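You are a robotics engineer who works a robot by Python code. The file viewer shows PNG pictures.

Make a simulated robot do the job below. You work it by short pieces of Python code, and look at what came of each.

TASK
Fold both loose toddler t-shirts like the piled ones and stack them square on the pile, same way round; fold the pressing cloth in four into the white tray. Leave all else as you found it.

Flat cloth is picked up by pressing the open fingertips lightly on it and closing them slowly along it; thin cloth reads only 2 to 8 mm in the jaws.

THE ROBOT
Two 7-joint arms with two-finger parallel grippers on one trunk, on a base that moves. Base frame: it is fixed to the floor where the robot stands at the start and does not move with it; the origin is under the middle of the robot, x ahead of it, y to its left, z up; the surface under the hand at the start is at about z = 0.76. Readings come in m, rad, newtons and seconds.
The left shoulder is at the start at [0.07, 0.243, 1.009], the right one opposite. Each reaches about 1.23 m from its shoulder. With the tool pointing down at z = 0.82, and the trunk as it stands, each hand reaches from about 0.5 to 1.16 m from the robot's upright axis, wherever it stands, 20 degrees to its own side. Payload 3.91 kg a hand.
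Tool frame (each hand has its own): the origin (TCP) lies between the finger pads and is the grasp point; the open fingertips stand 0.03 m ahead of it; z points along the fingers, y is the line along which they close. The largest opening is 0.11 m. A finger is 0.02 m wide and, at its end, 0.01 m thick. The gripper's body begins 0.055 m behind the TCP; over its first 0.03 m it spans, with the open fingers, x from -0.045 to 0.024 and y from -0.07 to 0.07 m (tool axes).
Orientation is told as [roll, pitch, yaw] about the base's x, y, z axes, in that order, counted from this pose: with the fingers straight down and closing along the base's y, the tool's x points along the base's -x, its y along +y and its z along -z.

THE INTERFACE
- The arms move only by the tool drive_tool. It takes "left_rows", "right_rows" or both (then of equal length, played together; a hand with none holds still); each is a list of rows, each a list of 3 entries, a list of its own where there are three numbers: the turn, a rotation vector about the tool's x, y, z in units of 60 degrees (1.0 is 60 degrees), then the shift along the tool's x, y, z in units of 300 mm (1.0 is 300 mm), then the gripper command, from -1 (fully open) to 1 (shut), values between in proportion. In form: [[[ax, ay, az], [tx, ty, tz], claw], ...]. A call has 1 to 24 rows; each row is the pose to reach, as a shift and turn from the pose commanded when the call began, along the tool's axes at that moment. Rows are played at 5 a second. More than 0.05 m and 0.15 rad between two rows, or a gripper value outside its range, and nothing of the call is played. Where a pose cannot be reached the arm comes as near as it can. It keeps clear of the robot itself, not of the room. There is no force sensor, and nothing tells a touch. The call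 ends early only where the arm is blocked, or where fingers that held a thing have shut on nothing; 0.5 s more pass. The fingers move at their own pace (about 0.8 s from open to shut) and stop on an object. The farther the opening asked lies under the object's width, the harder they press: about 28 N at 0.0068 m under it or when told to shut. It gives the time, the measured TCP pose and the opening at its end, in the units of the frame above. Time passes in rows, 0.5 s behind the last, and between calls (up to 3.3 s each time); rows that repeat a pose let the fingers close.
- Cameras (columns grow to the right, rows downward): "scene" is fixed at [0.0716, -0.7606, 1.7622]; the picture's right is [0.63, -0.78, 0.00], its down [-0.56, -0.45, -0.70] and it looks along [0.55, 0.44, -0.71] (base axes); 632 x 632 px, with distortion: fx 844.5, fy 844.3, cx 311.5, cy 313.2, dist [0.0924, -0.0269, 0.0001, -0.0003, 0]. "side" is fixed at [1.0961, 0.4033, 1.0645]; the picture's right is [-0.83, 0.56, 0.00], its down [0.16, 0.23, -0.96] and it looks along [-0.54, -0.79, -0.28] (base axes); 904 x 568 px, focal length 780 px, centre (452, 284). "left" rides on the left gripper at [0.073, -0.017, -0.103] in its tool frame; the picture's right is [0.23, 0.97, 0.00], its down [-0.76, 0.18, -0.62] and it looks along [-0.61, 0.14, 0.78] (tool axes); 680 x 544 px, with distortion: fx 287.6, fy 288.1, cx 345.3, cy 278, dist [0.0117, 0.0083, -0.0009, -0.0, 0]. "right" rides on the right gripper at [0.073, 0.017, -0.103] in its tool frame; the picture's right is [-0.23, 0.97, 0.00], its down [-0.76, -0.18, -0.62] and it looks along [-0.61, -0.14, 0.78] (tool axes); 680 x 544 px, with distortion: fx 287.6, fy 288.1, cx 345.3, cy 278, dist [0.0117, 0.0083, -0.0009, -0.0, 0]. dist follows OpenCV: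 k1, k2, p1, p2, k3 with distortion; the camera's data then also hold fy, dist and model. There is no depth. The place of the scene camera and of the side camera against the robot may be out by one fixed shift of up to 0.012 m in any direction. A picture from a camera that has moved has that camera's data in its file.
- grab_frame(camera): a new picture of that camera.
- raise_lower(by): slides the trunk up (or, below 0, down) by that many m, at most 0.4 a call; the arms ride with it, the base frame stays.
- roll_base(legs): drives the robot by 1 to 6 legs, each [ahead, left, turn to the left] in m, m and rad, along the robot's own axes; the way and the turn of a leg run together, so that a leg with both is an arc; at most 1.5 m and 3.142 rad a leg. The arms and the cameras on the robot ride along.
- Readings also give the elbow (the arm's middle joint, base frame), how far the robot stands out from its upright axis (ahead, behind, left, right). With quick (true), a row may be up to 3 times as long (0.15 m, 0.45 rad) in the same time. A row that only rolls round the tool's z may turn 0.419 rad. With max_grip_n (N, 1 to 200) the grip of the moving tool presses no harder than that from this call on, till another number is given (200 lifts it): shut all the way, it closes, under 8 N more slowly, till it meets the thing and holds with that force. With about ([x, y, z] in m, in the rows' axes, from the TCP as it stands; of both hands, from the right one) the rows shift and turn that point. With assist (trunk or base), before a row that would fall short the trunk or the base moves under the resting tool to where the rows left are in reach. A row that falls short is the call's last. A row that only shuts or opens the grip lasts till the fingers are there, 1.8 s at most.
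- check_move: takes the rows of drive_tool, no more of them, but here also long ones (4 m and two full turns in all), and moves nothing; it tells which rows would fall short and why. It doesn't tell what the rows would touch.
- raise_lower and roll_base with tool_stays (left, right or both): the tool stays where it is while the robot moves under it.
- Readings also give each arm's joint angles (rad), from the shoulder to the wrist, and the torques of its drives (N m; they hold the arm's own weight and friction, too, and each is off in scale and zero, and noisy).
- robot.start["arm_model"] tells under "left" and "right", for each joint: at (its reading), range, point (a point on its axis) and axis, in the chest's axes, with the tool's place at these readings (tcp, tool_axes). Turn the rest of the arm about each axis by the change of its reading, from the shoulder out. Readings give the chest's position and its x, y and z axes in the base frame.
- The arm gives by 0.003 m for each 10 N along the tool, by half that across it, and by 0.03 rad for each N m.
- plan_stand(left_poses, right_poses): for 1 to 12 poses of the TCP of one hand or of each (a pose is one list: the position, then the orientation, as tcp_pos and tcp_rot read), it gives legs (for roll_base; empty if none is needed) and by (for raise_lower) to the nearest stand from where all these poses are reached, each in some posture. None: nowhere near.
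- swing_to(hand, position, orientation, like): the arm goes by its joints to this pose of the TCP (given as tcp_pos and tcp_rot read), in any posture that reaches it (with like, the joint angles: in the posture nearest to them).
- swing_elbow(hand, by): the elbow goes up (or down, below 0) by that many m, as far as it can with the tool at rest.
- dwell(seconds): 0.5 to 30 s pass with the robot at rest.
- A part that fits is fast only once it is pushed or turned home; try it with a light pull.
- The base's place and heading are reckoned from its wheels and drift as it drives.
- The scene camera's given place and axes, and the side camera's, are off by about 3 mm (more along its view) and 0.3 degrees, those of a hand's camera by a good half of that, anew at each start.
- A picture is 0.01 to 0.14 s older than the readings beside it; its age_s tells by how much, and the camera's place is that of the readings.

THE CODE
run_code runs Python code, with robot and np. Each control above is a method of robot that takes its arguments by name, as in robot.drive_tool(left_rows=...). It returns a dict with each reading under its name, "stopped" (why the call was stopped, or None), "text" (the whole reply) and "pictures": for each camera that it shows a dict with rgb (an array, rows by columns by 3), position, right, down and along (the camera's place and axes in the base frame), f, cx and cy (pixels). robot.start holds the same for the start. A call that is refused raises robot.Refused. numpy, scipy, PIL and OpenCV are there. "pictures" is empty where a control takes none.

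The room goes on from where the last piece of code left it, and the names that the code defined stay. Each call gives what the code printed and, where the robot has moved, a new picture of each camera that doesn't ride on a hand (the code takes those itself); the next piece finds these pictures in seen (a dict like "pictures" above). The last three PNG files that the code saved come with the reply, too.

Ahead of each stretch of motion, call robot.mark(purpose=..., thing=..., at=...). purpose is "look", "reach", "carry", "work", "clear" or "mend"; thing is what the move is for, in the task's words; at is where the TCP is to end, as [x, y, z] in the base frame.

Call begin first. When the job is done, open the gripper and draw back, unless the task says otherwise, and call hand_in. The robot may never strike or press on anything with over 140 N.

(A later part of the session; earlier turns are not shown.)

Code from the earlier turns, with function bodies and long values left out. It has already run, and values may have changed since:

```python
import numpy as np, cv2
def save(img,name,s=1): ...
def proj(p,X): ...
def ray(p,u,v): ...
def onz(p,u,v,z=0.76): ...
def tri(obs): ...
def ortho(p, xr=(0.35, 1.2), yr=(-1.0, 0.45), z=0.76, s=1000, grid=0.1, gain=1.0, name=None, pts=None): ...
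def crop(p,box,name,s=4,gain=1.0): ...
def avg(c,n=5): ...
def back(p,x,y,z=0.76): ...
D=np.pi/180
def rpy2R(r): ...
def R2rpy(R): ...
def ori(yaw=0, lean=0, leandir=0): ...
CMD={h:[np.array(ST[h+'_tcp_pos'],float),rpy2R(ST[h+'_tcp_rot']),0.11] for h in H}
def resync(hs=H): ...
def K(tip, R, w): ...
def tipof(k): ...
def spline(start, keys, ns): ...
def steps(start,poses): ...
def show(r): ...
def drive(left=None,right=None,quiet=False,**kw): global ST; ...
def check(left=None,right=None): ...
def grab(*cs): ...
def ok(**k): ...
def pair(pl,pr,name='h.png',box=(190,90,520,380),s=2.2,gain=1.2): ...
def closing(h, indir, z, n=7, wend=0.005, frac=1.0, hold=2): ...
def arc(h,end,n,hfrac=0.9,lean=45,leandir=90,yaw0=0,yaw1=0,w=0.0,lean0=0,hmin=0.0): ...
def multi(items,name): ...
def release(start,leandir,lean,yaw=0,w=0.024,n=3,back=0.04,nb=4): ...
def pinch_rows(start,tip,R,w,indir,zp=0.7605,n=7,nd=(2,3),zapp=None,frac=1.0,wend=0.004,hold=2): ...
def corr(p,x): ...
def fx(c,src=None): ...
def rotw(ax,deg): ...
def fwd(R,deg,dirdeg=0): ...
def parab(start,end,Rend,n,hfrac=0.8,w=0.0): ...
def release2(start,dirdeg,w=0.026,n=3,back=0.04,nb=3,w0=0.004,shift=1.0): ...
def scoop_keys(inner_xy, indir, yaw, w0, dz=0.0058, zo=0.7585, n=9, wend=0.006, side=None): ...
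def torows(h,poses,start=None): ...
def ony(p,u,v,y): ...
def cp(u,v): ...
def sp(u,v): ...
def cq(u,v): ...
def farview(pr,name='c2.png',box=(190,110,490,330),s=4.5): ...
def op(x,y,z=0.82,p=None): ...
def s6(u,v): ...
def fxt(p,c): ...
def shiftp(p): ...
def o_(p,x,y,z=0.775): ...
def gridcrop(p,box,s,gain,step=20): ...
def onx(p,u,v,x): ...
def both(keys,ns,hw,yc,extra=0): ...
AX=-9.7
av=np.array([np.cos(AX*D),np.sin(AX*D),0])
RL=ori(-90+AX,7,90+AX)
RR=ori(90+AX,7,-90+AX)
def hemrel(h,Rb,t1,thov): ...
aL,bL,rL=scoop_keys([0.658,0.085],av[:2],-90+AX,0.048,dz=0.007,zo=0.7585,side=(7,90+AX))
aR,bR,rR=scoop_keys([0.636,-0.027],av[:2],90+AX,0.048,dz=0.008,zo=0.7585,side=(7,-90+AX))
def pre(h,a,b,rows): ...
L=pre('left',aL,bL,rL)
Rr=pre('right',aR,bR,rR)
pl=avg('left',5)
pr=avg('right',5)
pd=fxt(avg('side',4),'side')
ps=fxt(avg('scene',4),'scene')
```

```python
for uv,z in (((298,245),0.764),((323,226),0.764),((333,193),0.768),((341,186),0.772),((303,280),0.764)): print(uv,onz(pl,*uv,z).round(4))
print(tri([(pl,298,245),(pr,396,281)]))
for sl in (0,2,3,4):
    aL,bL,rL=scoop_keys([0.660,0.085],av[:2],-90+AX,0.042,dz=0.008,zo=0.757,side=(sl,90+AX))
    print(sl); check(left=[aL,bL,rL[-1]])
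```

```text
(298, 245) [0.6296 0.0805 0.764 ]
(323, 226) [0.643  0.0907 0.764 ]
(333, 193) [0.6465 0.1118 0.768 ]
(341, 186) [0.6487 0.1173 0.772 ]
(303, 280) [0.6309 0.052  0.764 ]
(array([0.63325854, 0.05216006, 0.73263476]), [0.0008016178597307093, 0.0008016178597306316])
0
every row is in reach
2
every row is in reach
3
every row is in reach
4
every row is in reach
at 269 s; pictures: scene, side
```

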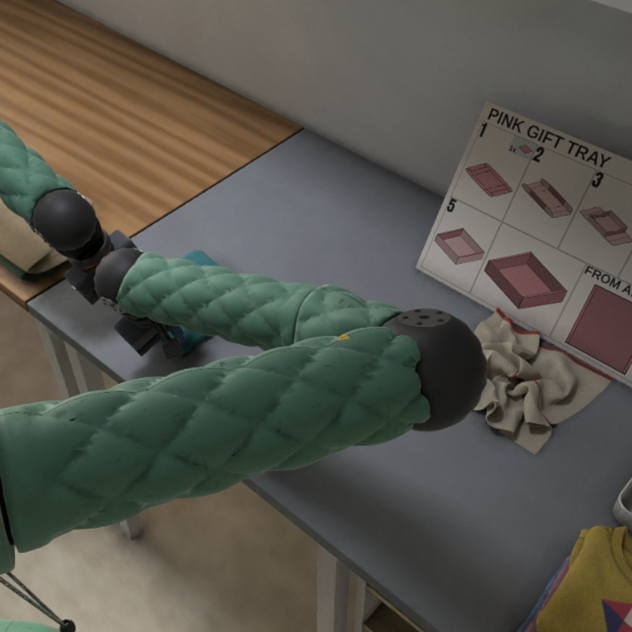

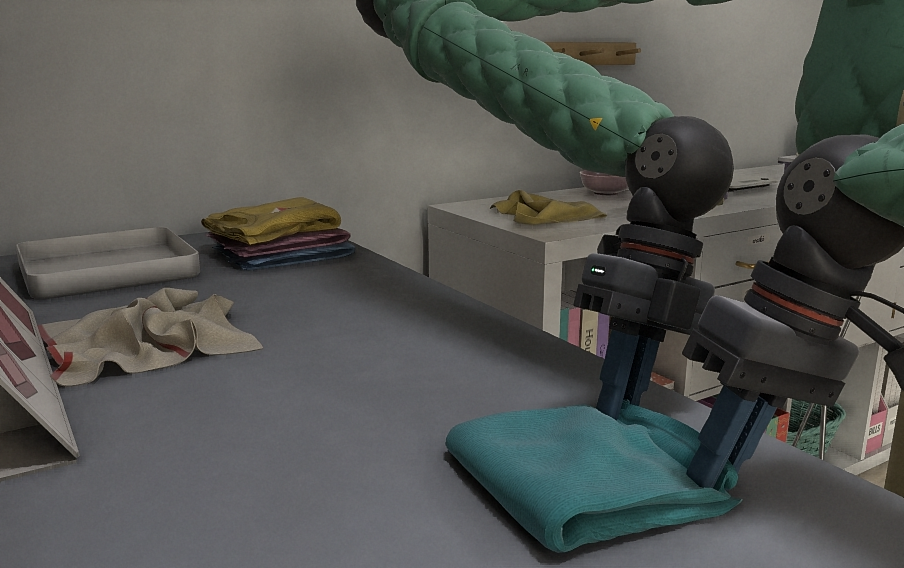

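```python
tl=tipof(CMD['left']); tr=tipof(CMD['right'])
L=spline(CMD['left'],[K(tl+[0,0,0.04]+av*0.004,fwd(RL,-12,AX),0)],[4]); Rr=spline(CMD['right'],[K(tr+[0,0,0.04]+av*0.004,fwd(RR,-12,AX),0)],[4])
robot.mark(purpose='carry',thing='folded teal t-shirt',at=[float(v) for v in L[-1][0]])
drive(left=L,right=Rr)
pl=avg('left',3); pr=avg('right',3); pd=fxt(avg('side',3),'side')
multi([gridcrop(pl,(270,130,450,350),4.5,1.7),gridcrop(pr,(260,130,440,350),4.5,2.0)],'a.png')
crop(pd,(420,300,820,568),'sd.png',3.5,1.4)
```

```text
t 271.2 stopped: None
left tip [0.6601 0.0863 0.8015] err mm [ 0.8  1.5 -1.3] rot err [-0.001 -0.005  0.   ] open 0.0061 elbow [0.576, 0.599, 1.163]
    q [1.431, 1.162, -1.892, 2.381, 0.983, -1.157, -0.11] tau [27.53, 2.1, 12.23, 8.06, -0.64, 0.13, 0.15]
right tip [ 0.6361 -0.0271  0.8014] err mm [-1.   0.2 -1.4] rot err [-0.002  0.     0.001] open 0.0068 elbow [0.533, -0.52, 1.175]
    q [1.531, 0.279, -1.929, 2.087, 1.096, -1.194, 0.223] tau [47.4, 0.15, 15.56, 2.84, 0.05, 0.05, -0.01]
at 271 s; pictures: scene, side, a.png, sd.png
```

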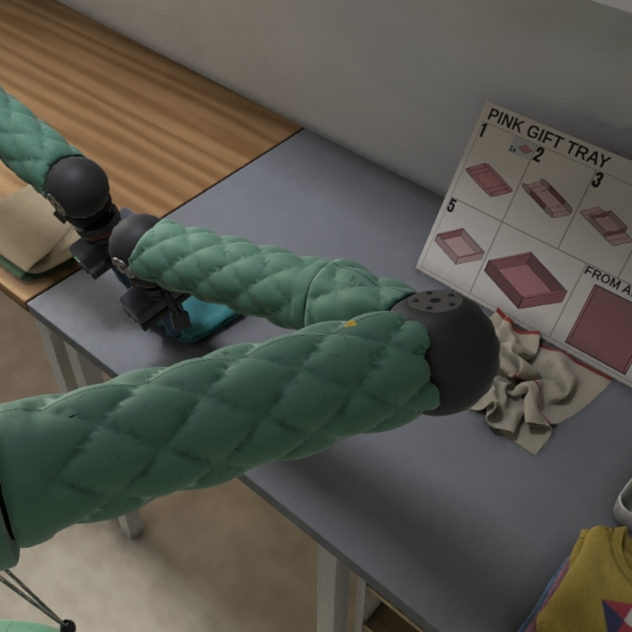

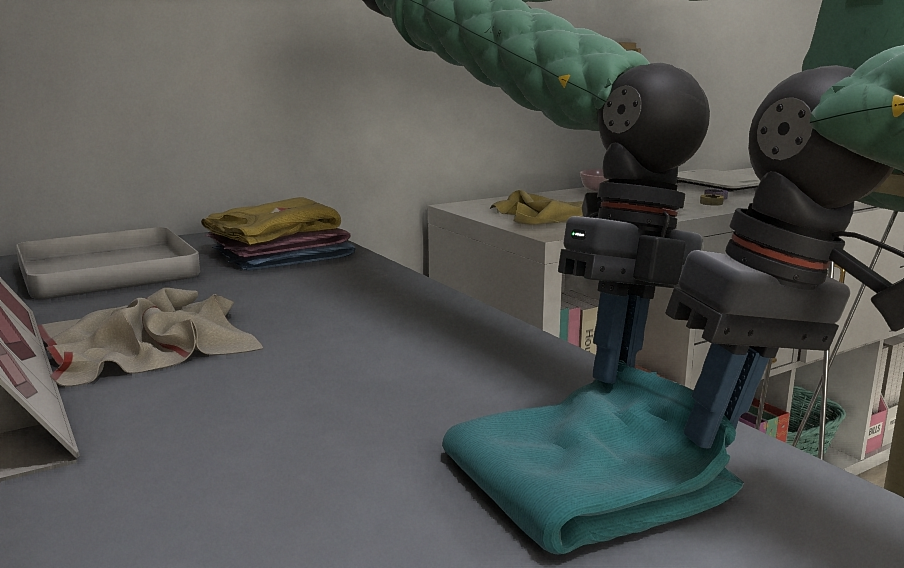

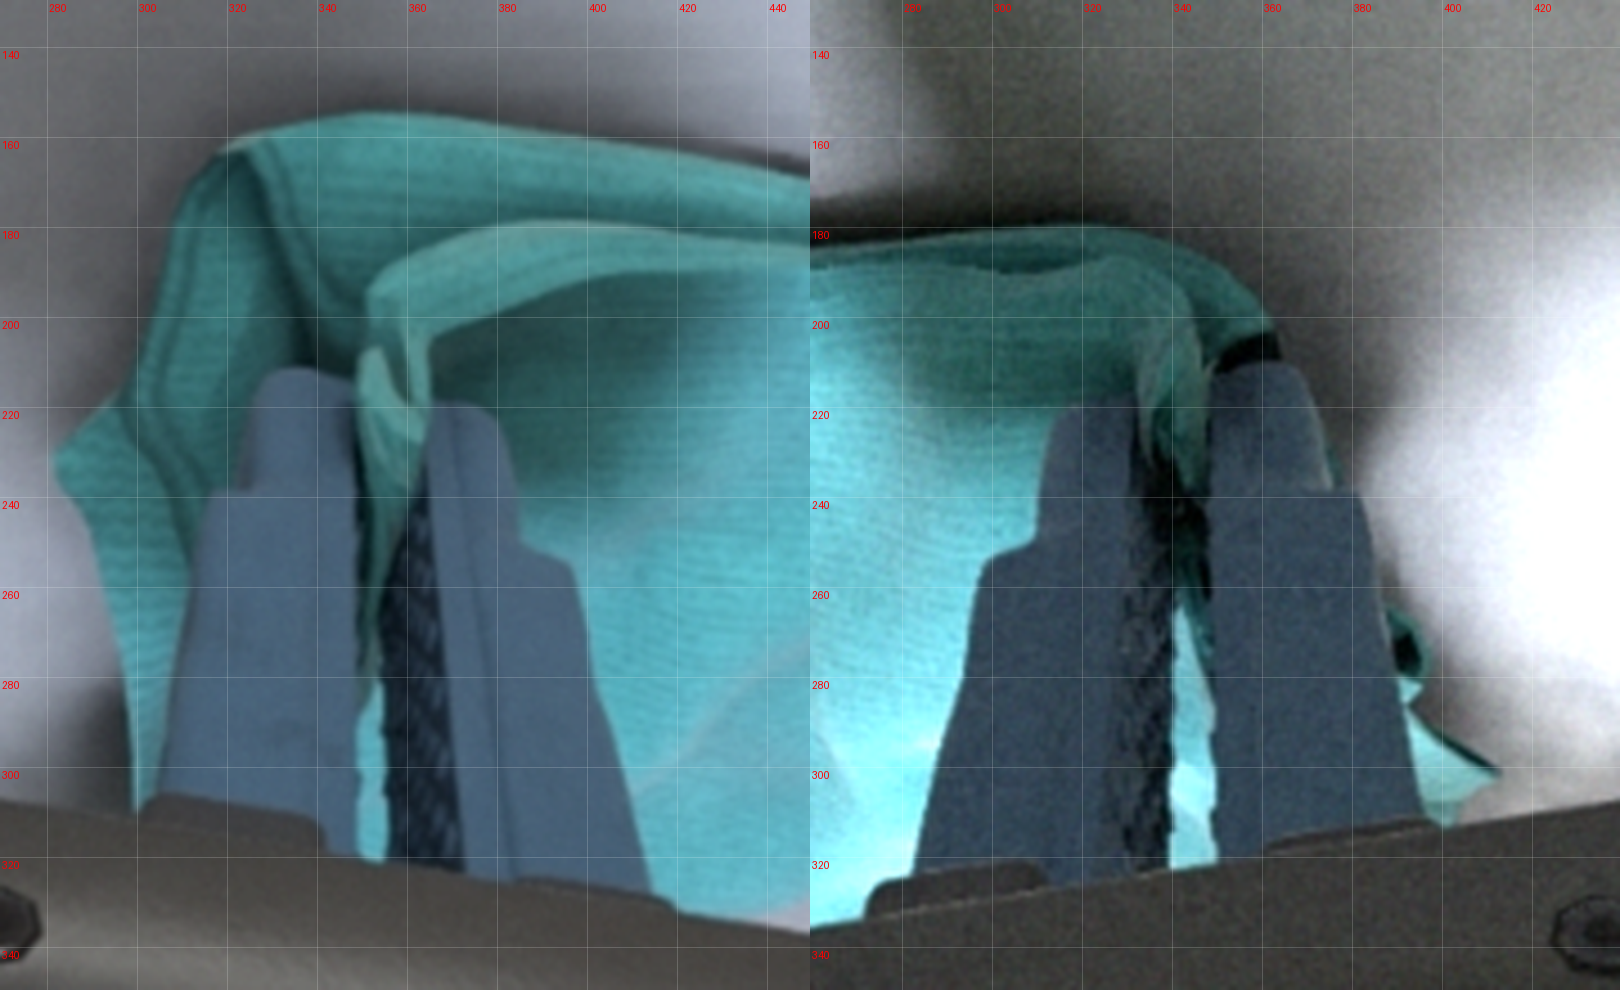

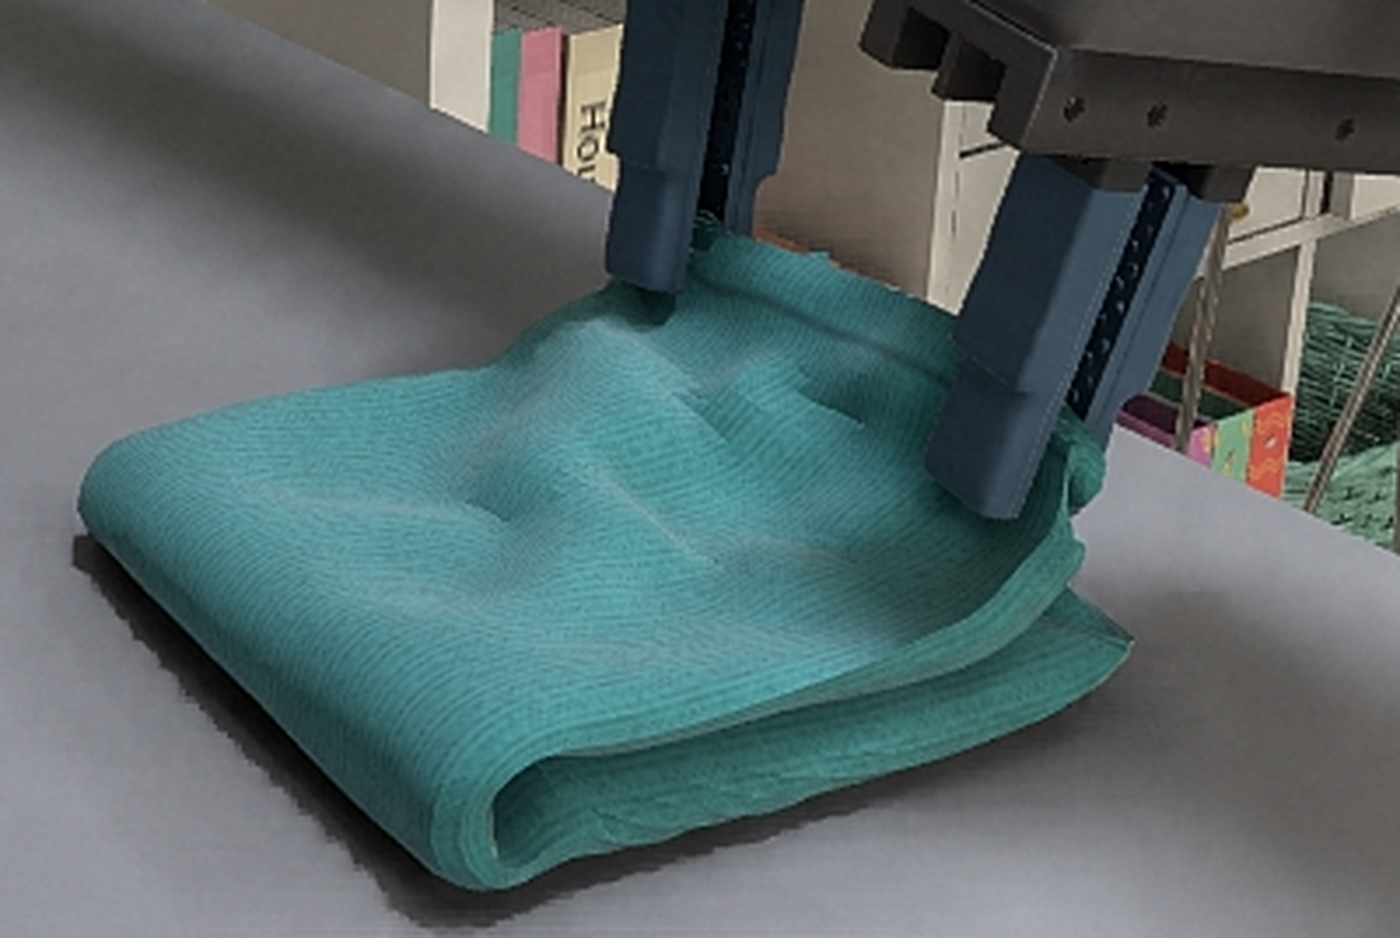

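```python
print('collar tip',tri([(pl,281,231),(pr,413,301)]))
print('shoulder corner',tri([(pl,319,162),(pd,743,483)]))
for uv in ((297,217),(308,176),(319,162),(299,300)):
    print(uv,[onz(pl,*uv,z).round(4) for z in (0.765,0.775,0.785)])
ps=fxt(avg('scene',3),'scene')
multi([gridcrop(pd,(680,400,800,520),7,1.6),gridcrop(pr,(360,240,440,320),10.5,1.6)],'b.png')
```

```text
collar tip (array([0.62447832, 0.06863148, 0.77564519]), [0.0012491505989647524, 0.0012491505989649459])
shoulder corner (array([0.64782425, 0.11602732, 0.78010072]), [0.0027408713860431508, 0.002740871386043171])
(297, 217) [array([0.6362, 0.0703, 0.765 ]), array([0.636 , 0.0774, 0.775 ]), array([0.6357, 0.0846, 0.785 ])]
(308, 176) [array([0.6441, 0.0977, 0.765 ]), array([0.6434, 0.1031, 0.775 ]), array([0.6426, 0.1085, 0.785 ])]
(319, 162) [array([0.6505, 0.1057, 0.765 ]), array([0.6493, 0.1106, 0.775 ]), array([0.6481, 0.1155, 0.785 ])]
(299, 300) [array([ 0.6326, -0.0144,  0.765 ]), array([ 0.6326, -0.0017,  0.775 ]), array([0.6326, 0.011 , 0.785 ])]
at 271 s; pictures: b.png
```

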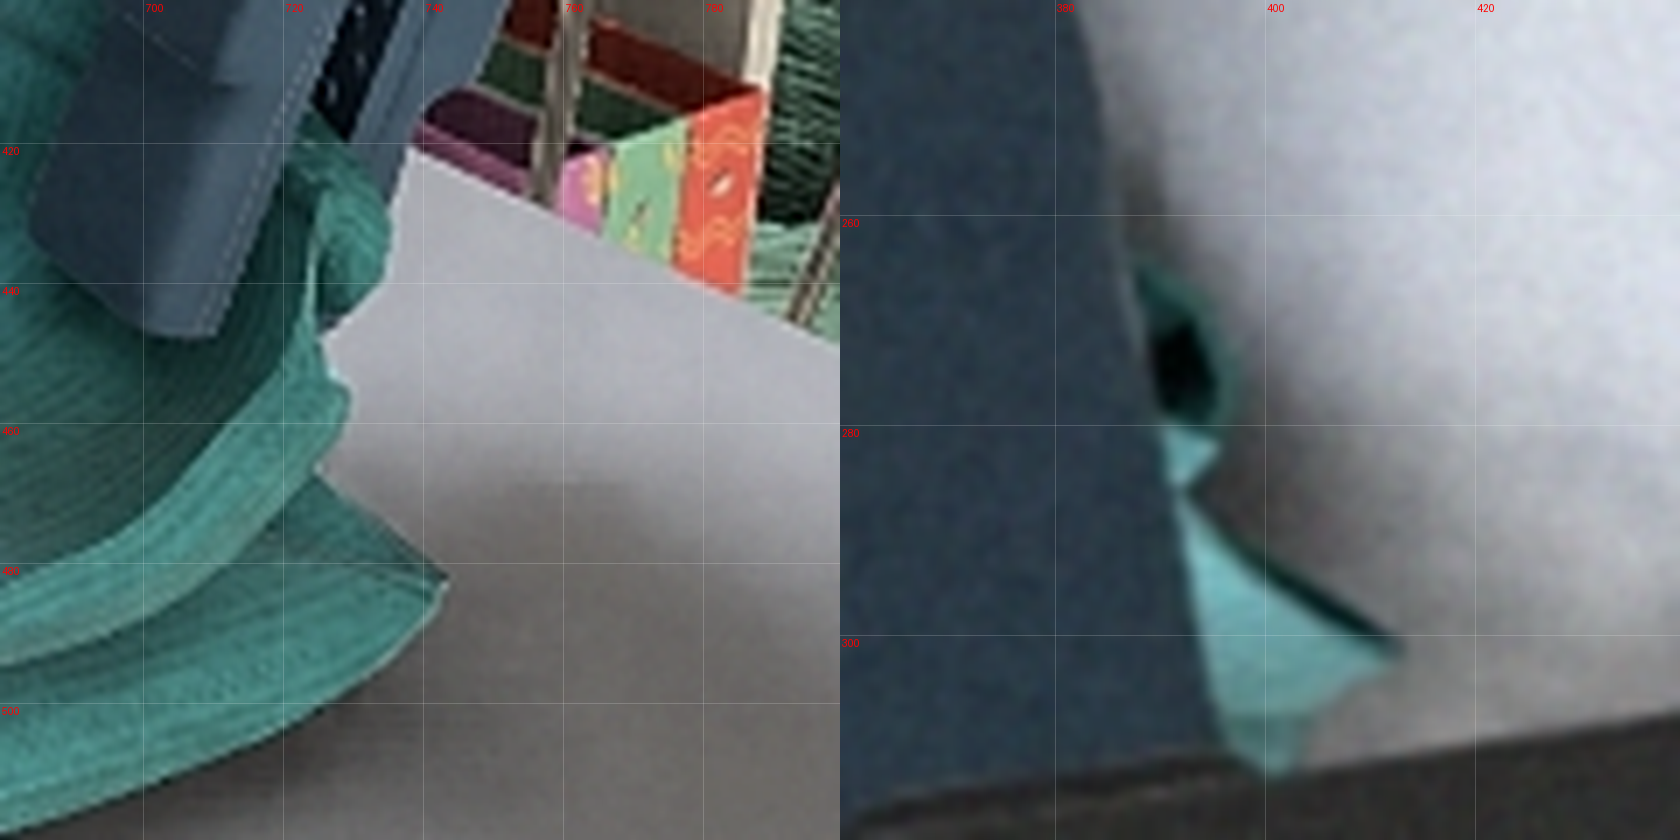

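```python
aL,bL,rL=scoop_keys([0.666,0.085],av[:2],-90+AX,0.050,dz=0.03,zo=0.759,side=(4,90+AX))
t0=tipof(CMD['left'])
k1=K(np.r_[tipof(bL)[:2],0.797],fwd(ori(-90+AX,5,90+AX),-15,AX),0.050)
L=spline(CMD['left'],[k1],[4]); L+= [L[-1]]; L+=spline(k1,[bL],[3])+rL
print(len(L),steps(CMD['left'],L))
for k in L: print(tipof(k).round(4),round(k[2],3))
if ok(left=L):
    robot.mark(purpose='mend',thing='folded teal t-shirt (left shoulder layer missed)',at=[float(v) for v in L[-1][0]])
    drive(left=L[:8])
    pl=avg('left',3); pr=avg('right',3); pd=fxt(avg('side',3),'side')
    multi([gridcrop(pl,(270,130,450,350),4.5,1.7),gridcrop(pd,(660,380,820,560),5.5,1.5)],'a.png')
```

```text
20 (np.float64(0.009070383456556901), 0.02550675385874683)
[0.655  0.0858 0.8013] 0.012
[0.6509 0.0869 0.7999] 0.025
[0.6468 0.0879 0.7984] 0.038
[0.6427 0.089  0.797 ] 0.05
[0.6427 0.089  0.797 ] 0.05
[0.6427 0.089  0.7882] 0.05
[0.6427 0.089  0.7794] 0.05
[0.6427 0.089  0.7706] 0.05
[0.6453 0.0885 0.7696] 0.05
[0.6479 0.0881 0.7687] 0.044
[0.6505 0.0877 0.7678] 0.039
[0.6531 0.0872 0.7669] 0.033
[0.6557 0.0868 0.766 ] 0.028
[0.6582 0.0863 0.765 ] 0.022
[0.6608 0.0859 0.7641] 0.017
[0.6632 0.0855 0.7633] 0.011
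[0.6632 0.0855 0.7633] 0.006
[0.6632 0.0855 0.7633] 0.0
[0.6632 0.0855 0.7633] 0.0
[0.6632 0.0855 0.7633] 0.0
every row is in reach
t 273.3 stopped: None
left tip [0.643  0.0906 0.772 ] err mm [0.4 1.7 1.5] rot err [-0.004  0.005  0.002] open 0.0495 elbow [0.577, 0.594, 1.139]
    q [1.346, 1.143, -1.92, 2.421, 0.719, -1.208, 0.024] tau [24.17, 4.44, 7.39, 8.34, -0.15, 0.3, 0.1]
right tip [ 0.6358 -0.027   0.8016] err mm [-1.4  0.3 -1.2] rot err [-0.003 -0.002  0.001] open 0.0068 elbow [0.533, -0.52, 1.175]
    q [1.531, 0.279, -1.929, 2.087, 1.096, -1.194, 0.222] tau [47.27, -1.21, 15.55, 2.61, 0.13, 0.09, -0.13]
at 274 s; pictures: scene, side, a.png
```

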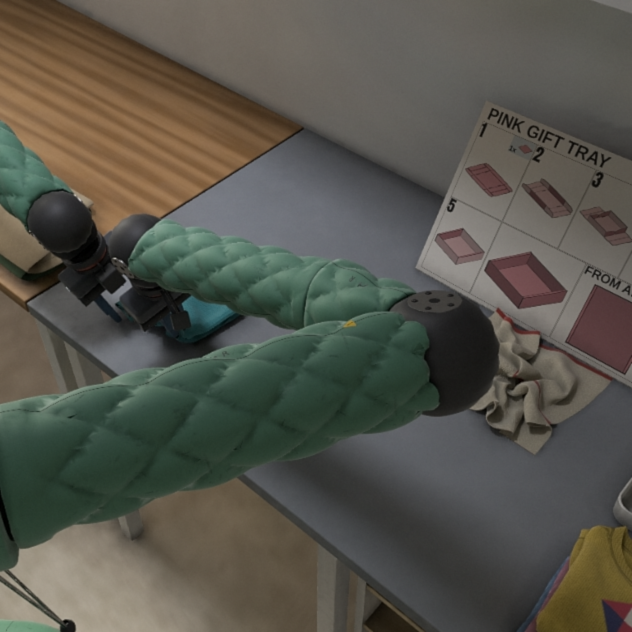

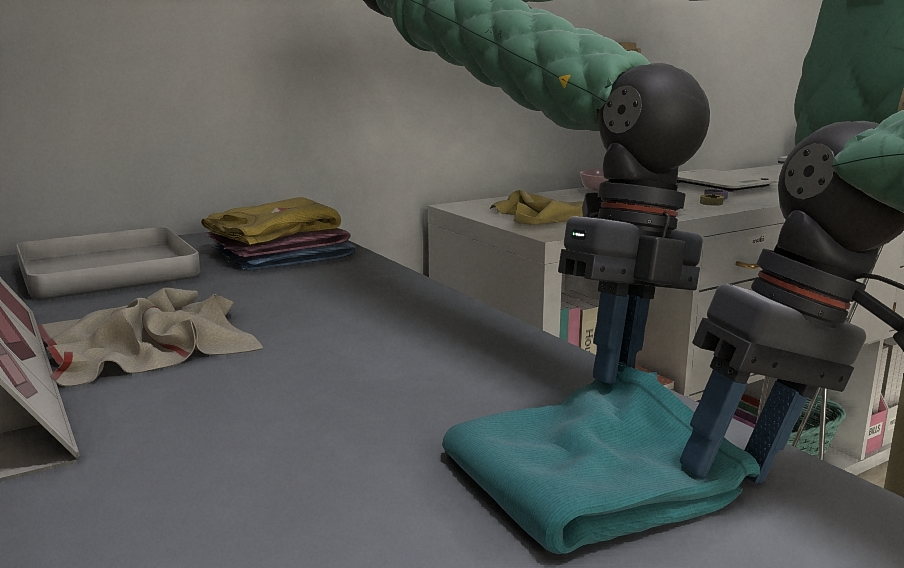

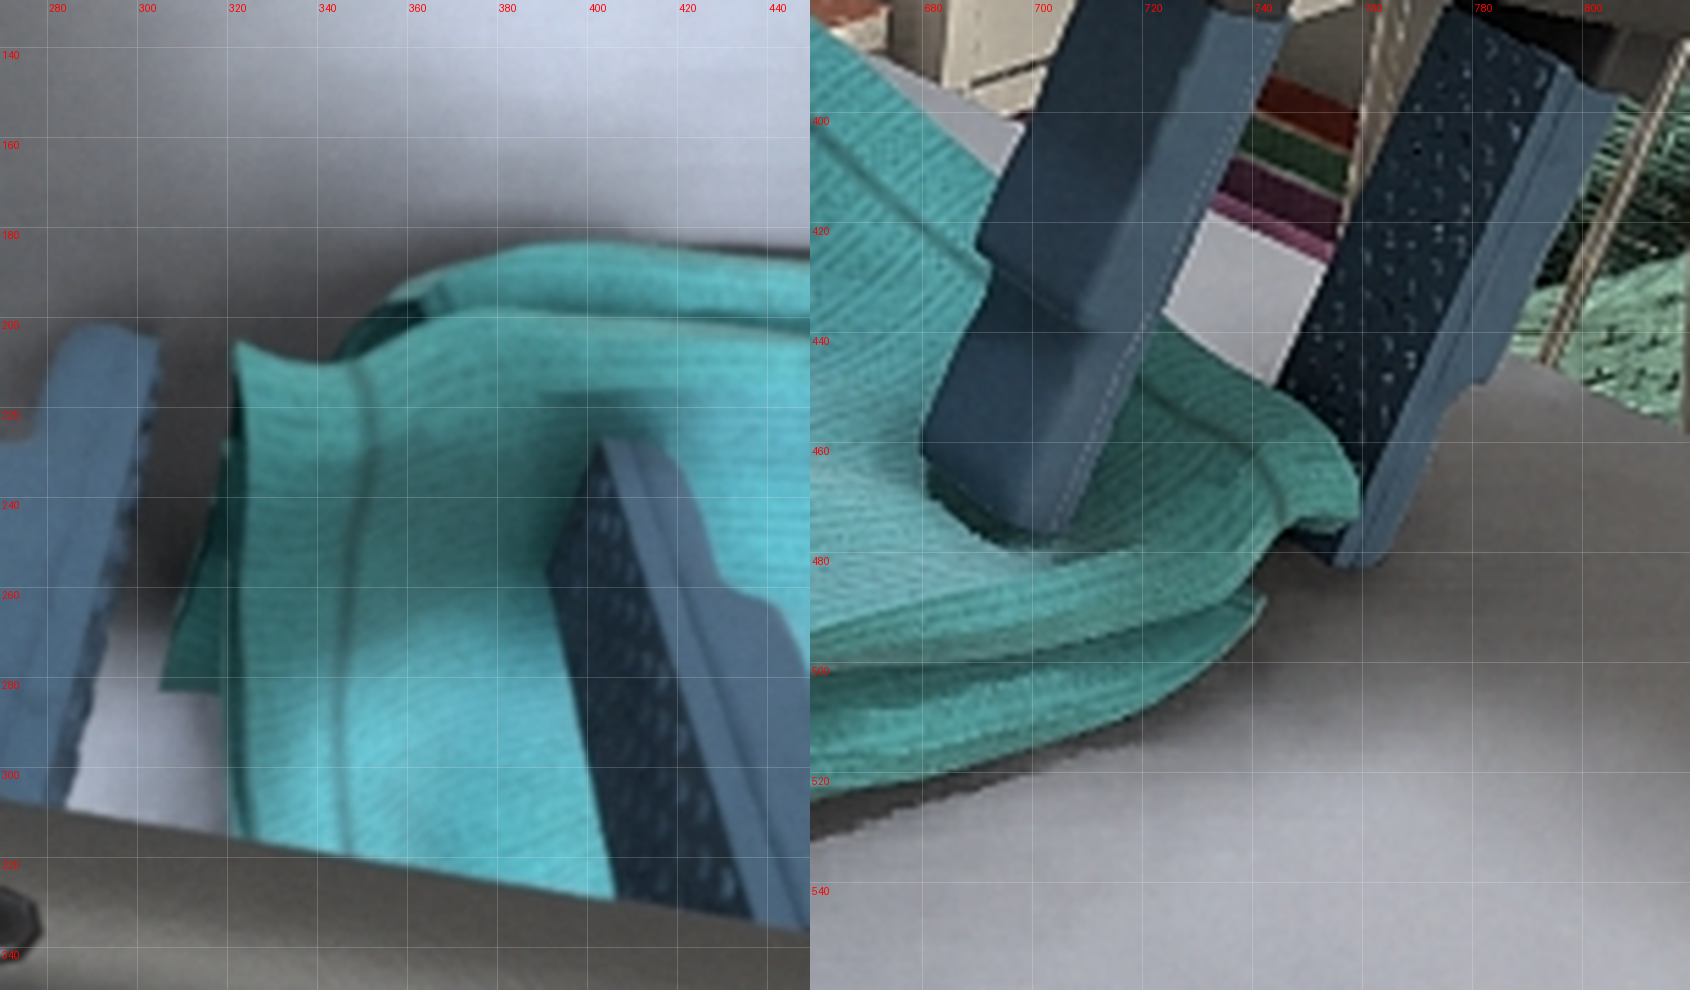

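```python
L2=L[8:]
tr=tipof(CMD['right'])
tl=tipof(L2[-1])
L2=L2+spline(L2[-1],[K([tl[0]+0.002,tl[1],tr[2]],fwd(RL,-12,AX),0)],[4])
drive(left=L2)
pl=avg('left',3); pr=avg('right',3); pd=fxt(avg('side',3),'side')
multi([gridcrop(pl,(270,130,450,350),4.5,1.7),gridcrop(pr,(260,130,440,350),4.5,2.0)],'a.png')
crop(pd,(420,300,820,568),'sd.png',3.5,1.4)
```

```text
t 281.0 stopped: None
left tip [0.6657 0.0866 0.8017] err mm [ 0.5  1.3 -1.1] rot err [-0.004  0.001  0.001] open 0.0059 elbow [0.576, 0.599, 1.163]
    q [1.438, 1.162, -1.888, 2.368, 1.002, -1.152, -0.126] tau [28.91, 2.64, 11.73, 6.95, -0.5, 0.3, 0.34]
right tip [ 0.6361 -0.027   0.8017] err mm [-1.1  0.3 -1.1] rot err [-0.003 -0.002  0.001] open 0.0068 elbow [0.533, -0.52, 1.174]
    q [1.534, 0.279, -1.927, 2.089, 1.1, -1.196, 0.222] tau [47.22, 0.05, 15.2, 2.69, 0.16, 0.09, -0.12]
at 281 s; pictures: scene, side, a.png, sd.png
```

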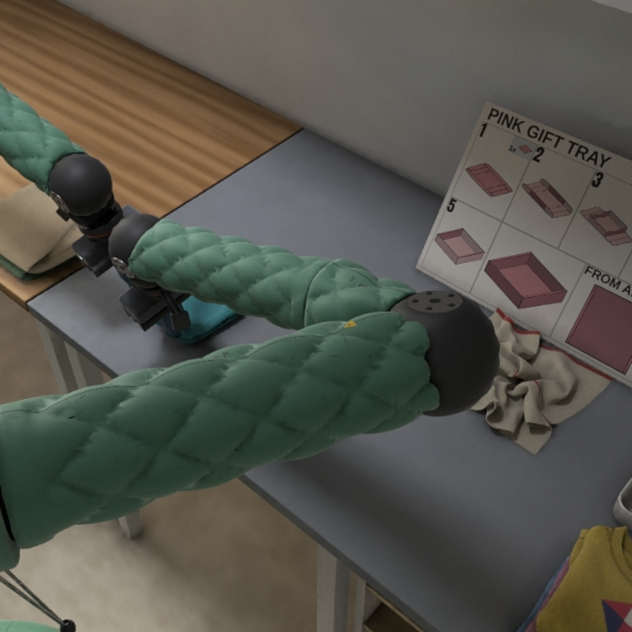

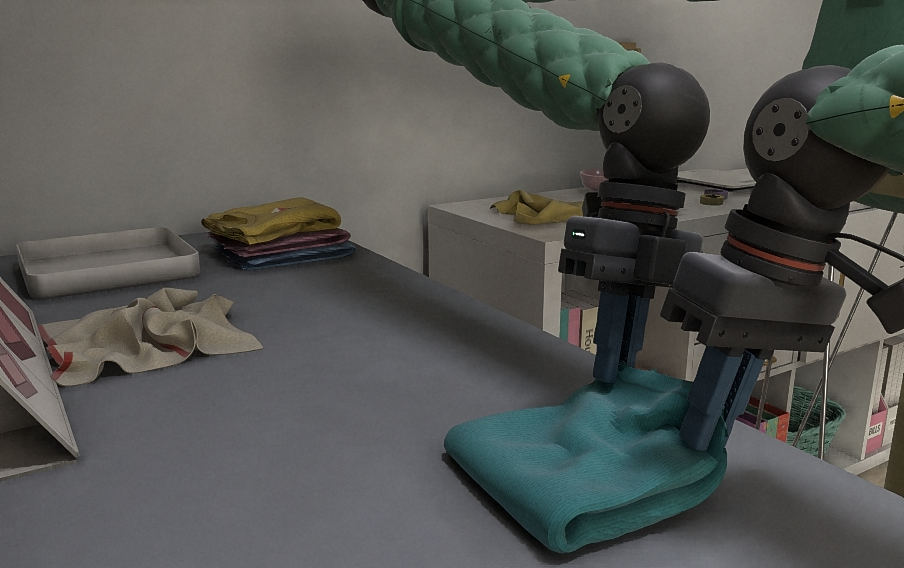

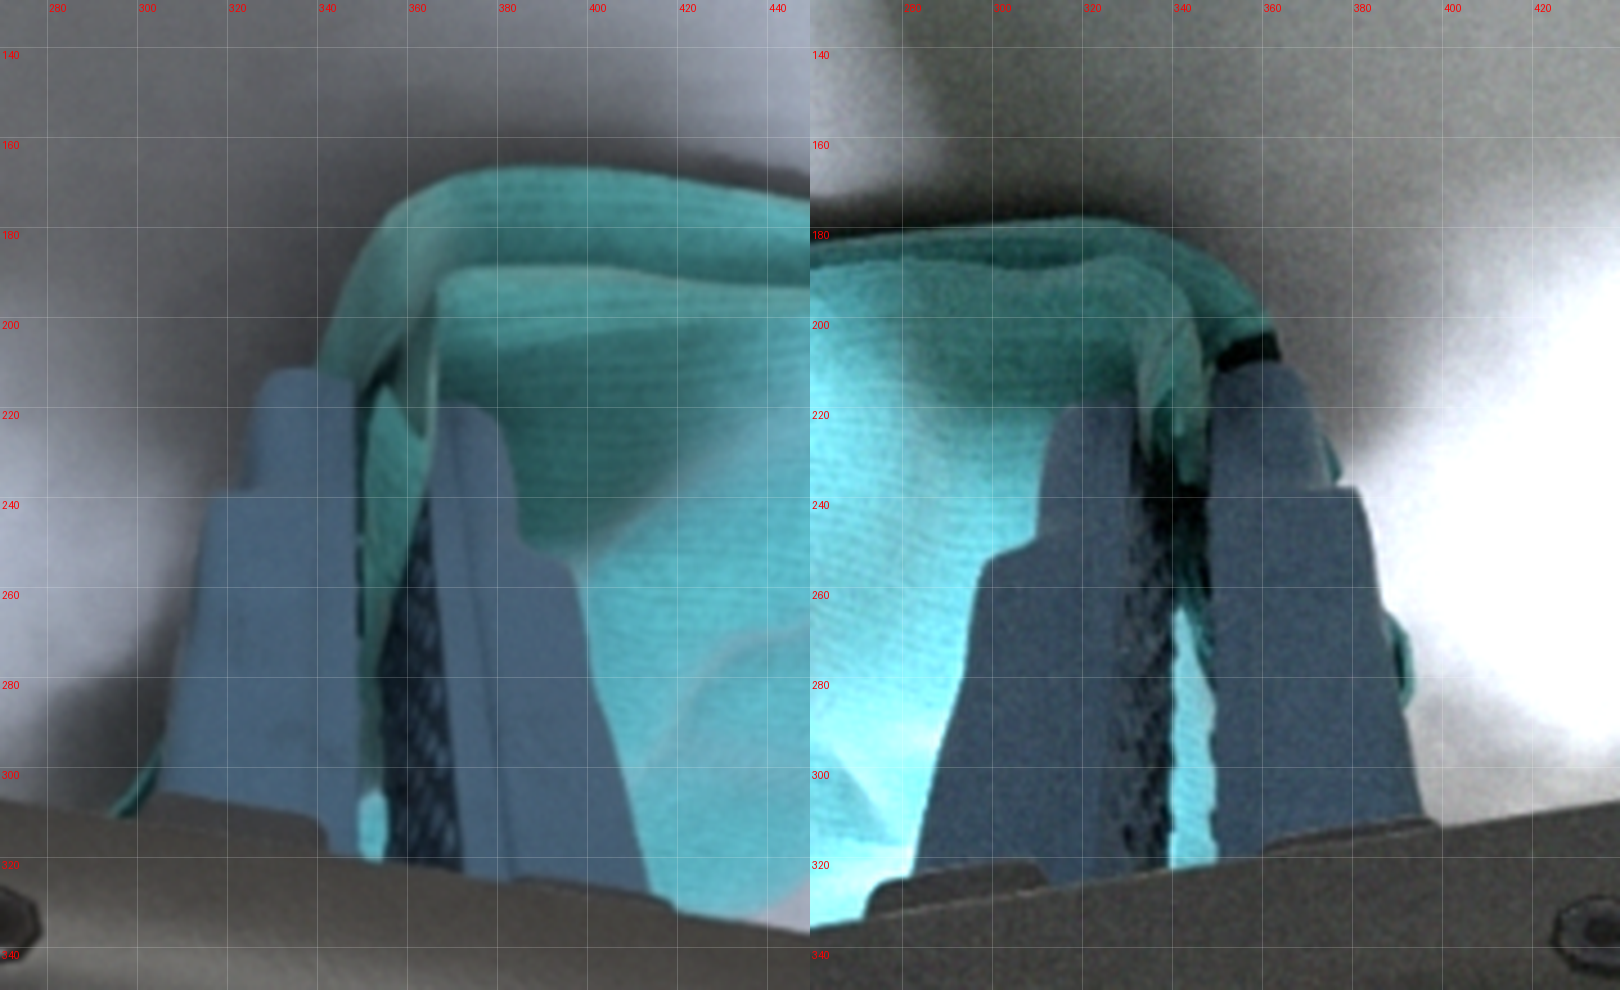

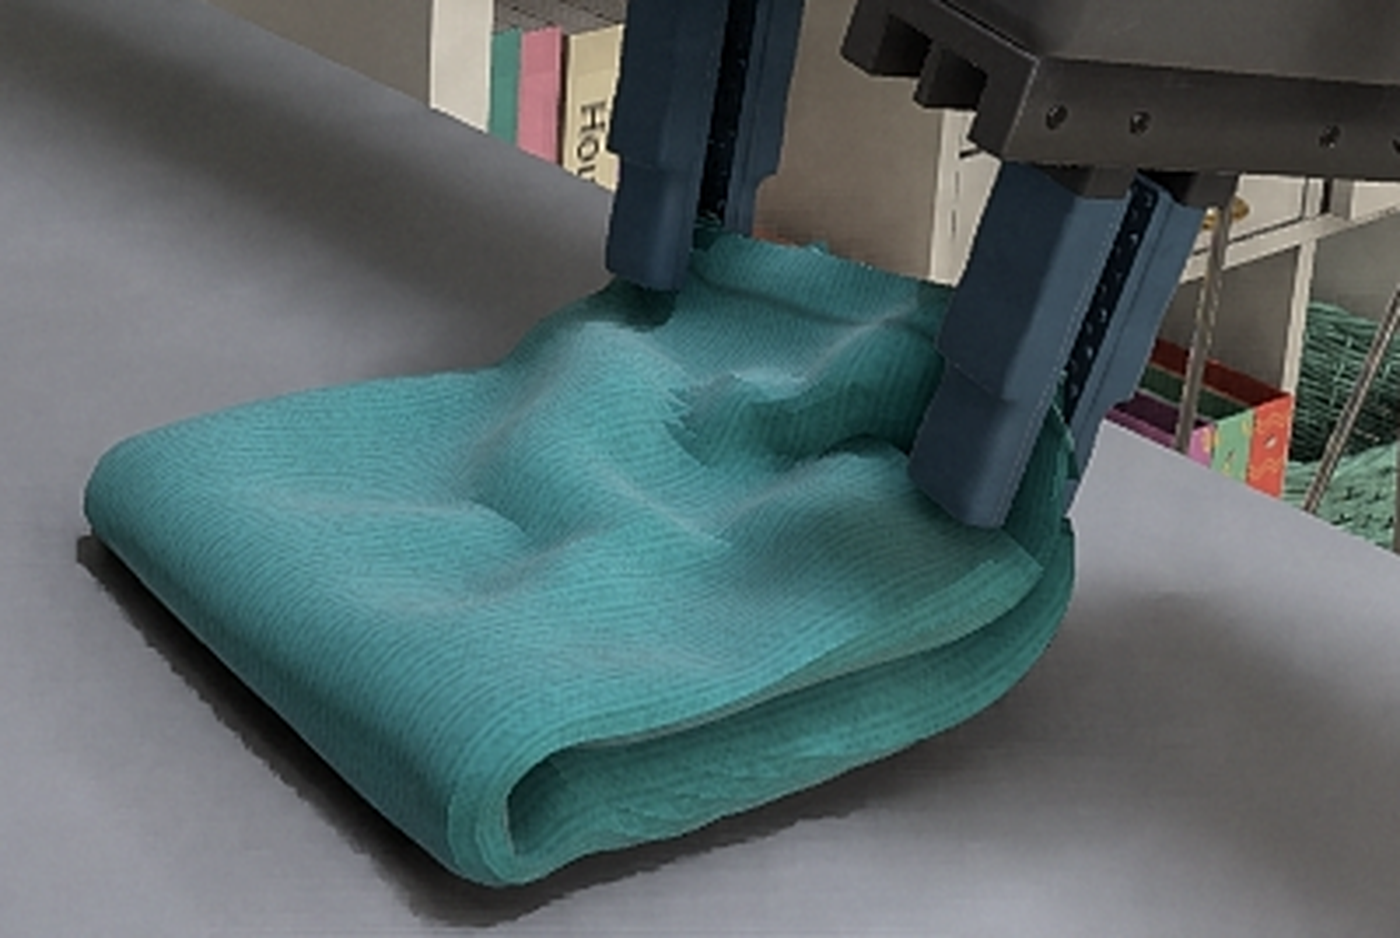

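```python
def two(c,psi,hw,f=0,sl=7,sr=7,w=0.0,dl=0,dr=0):
    c=np.array(c,float); n=np.array([-np.sin(psi*D),np.cos(psi*D),0])
    return (K(c+n*hw,fwd(ori(-90+psi+dl,sl,90+psi),f,psi),w),K(c-n*hw,fwd(ori(90+psi+dr,sr,-90+psi),f,psi),w))
def path2(keys,ns):
    return spline(CMD['left'],[k[0] for k in keys],ns),spline(CMD['right'],[k[1] for k in keys],ns)
c0=(tipof(CMD['left'])+tipof(CMD['right']))/2; print(c0,np.linalg.norm(tipof(CMD['left'])-tipof(CMD['right'])))
L,Rr=path2([two([0.675,0.025,0.875],-14,0.0585,-6,dl=3,dr=3),two([0.715,0.015,0.955],-13,0.059,0),two([0.72,-0.01,1.035],-6,0.059,0)],[4,4,4])
print(steps(CMD['left'],L),steps(CMD['right'],Rr))
if ok(left=L,right=Rr):
    robot.mark(purpose='carry',thing='folded teal t-shirt to the pile',at=[0.70,-0.7075,0.87])
    drive(left=L,right=Rr)
    pd=fxt(avg('side',2),'side'); crop(pd,(380,0,904,568),'sd.png',2,1.3)
```

```text
[0.65117995 0.02914017 0.80279   ] 0.11611471222891395
(np.float64(0.02445283105961541), 0.03054326190990097) (np.float64(0.024034007321224446), 0.030543261909900973)
every row is in reach
t 283.8 stopped: None
left tip [0.7265 0.0512 1.0337] err mm [ 0.4  2.6 -1.3] rot err [-0.002  0.    -0.   ] open 0.0059 elbow [0.606, 0.567, 1.259]
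    q [1.766, 1.082, -1.686, 2.213, 1.7, -1.442, -0.258] tau [34.85, -5.55, 15.52, 0.49, -0.15, 0.11, 0.15]
right tip [ 0.713  -0.068   1.0336] err mm [-0.9  0.6 -1.4] rot err [ 0.002 -0.    -0.002] open 0.0068 elbow [0.505, -0.555, 1.289]
    q [1.733, 0.363, -1.649, 1.918, 1.726, -1.377, -0.22] tau [50.54, 0.13, 17.14, -1.9, 0.42, -0.09, -0.12]
at 284 s; pictures: scene, side, sd.png
```

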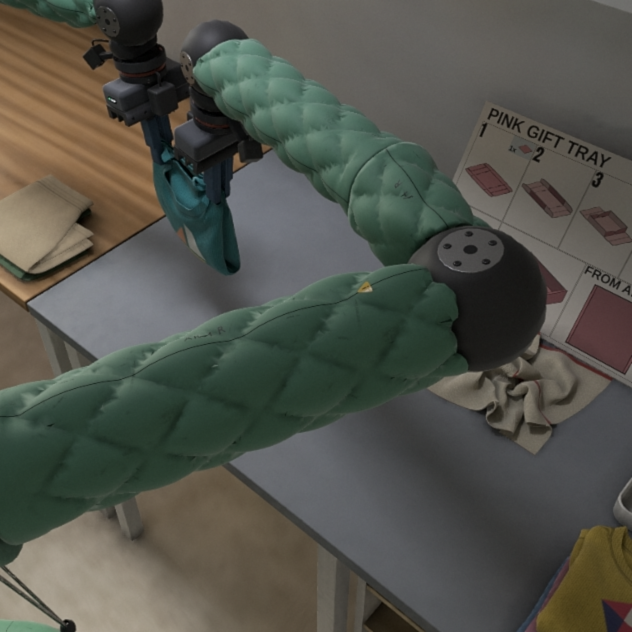

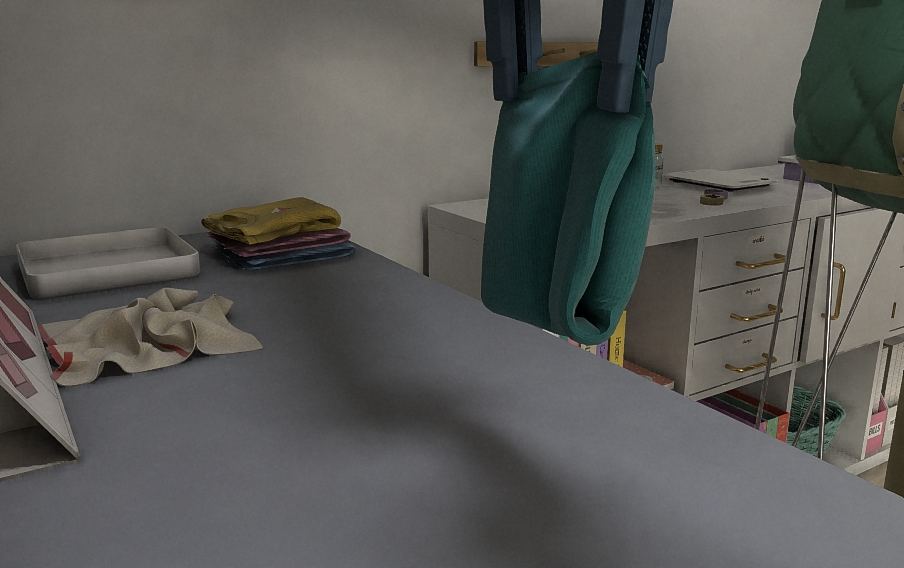

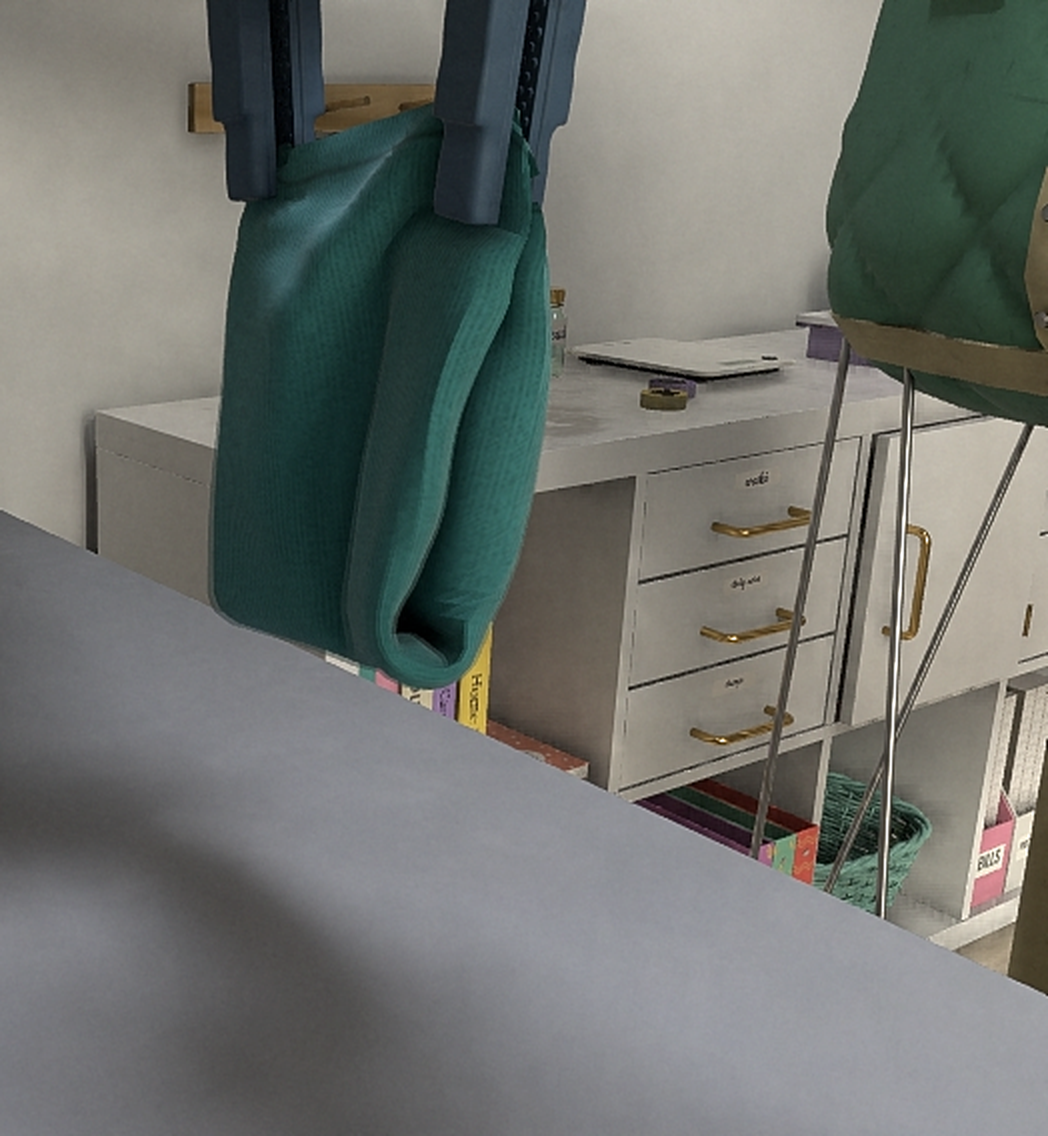

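```python
pd=fxt(avg('side',3),'side'); ps=fxt(avg('scene',5),'scene'); pl=avg('left',3); pr=avg('right',3)
multi([gridcrop(ps,(130,120,270,290),6,1.8),gridcrop(pd,(460,30,680,370),3,1.8)],'a.png')
pair(pl,pr,'h.png',box=(200,110,500,380),s=2.8,gain=1.5)
```

```text
at 285 s; pictures: a.png, h.png
```

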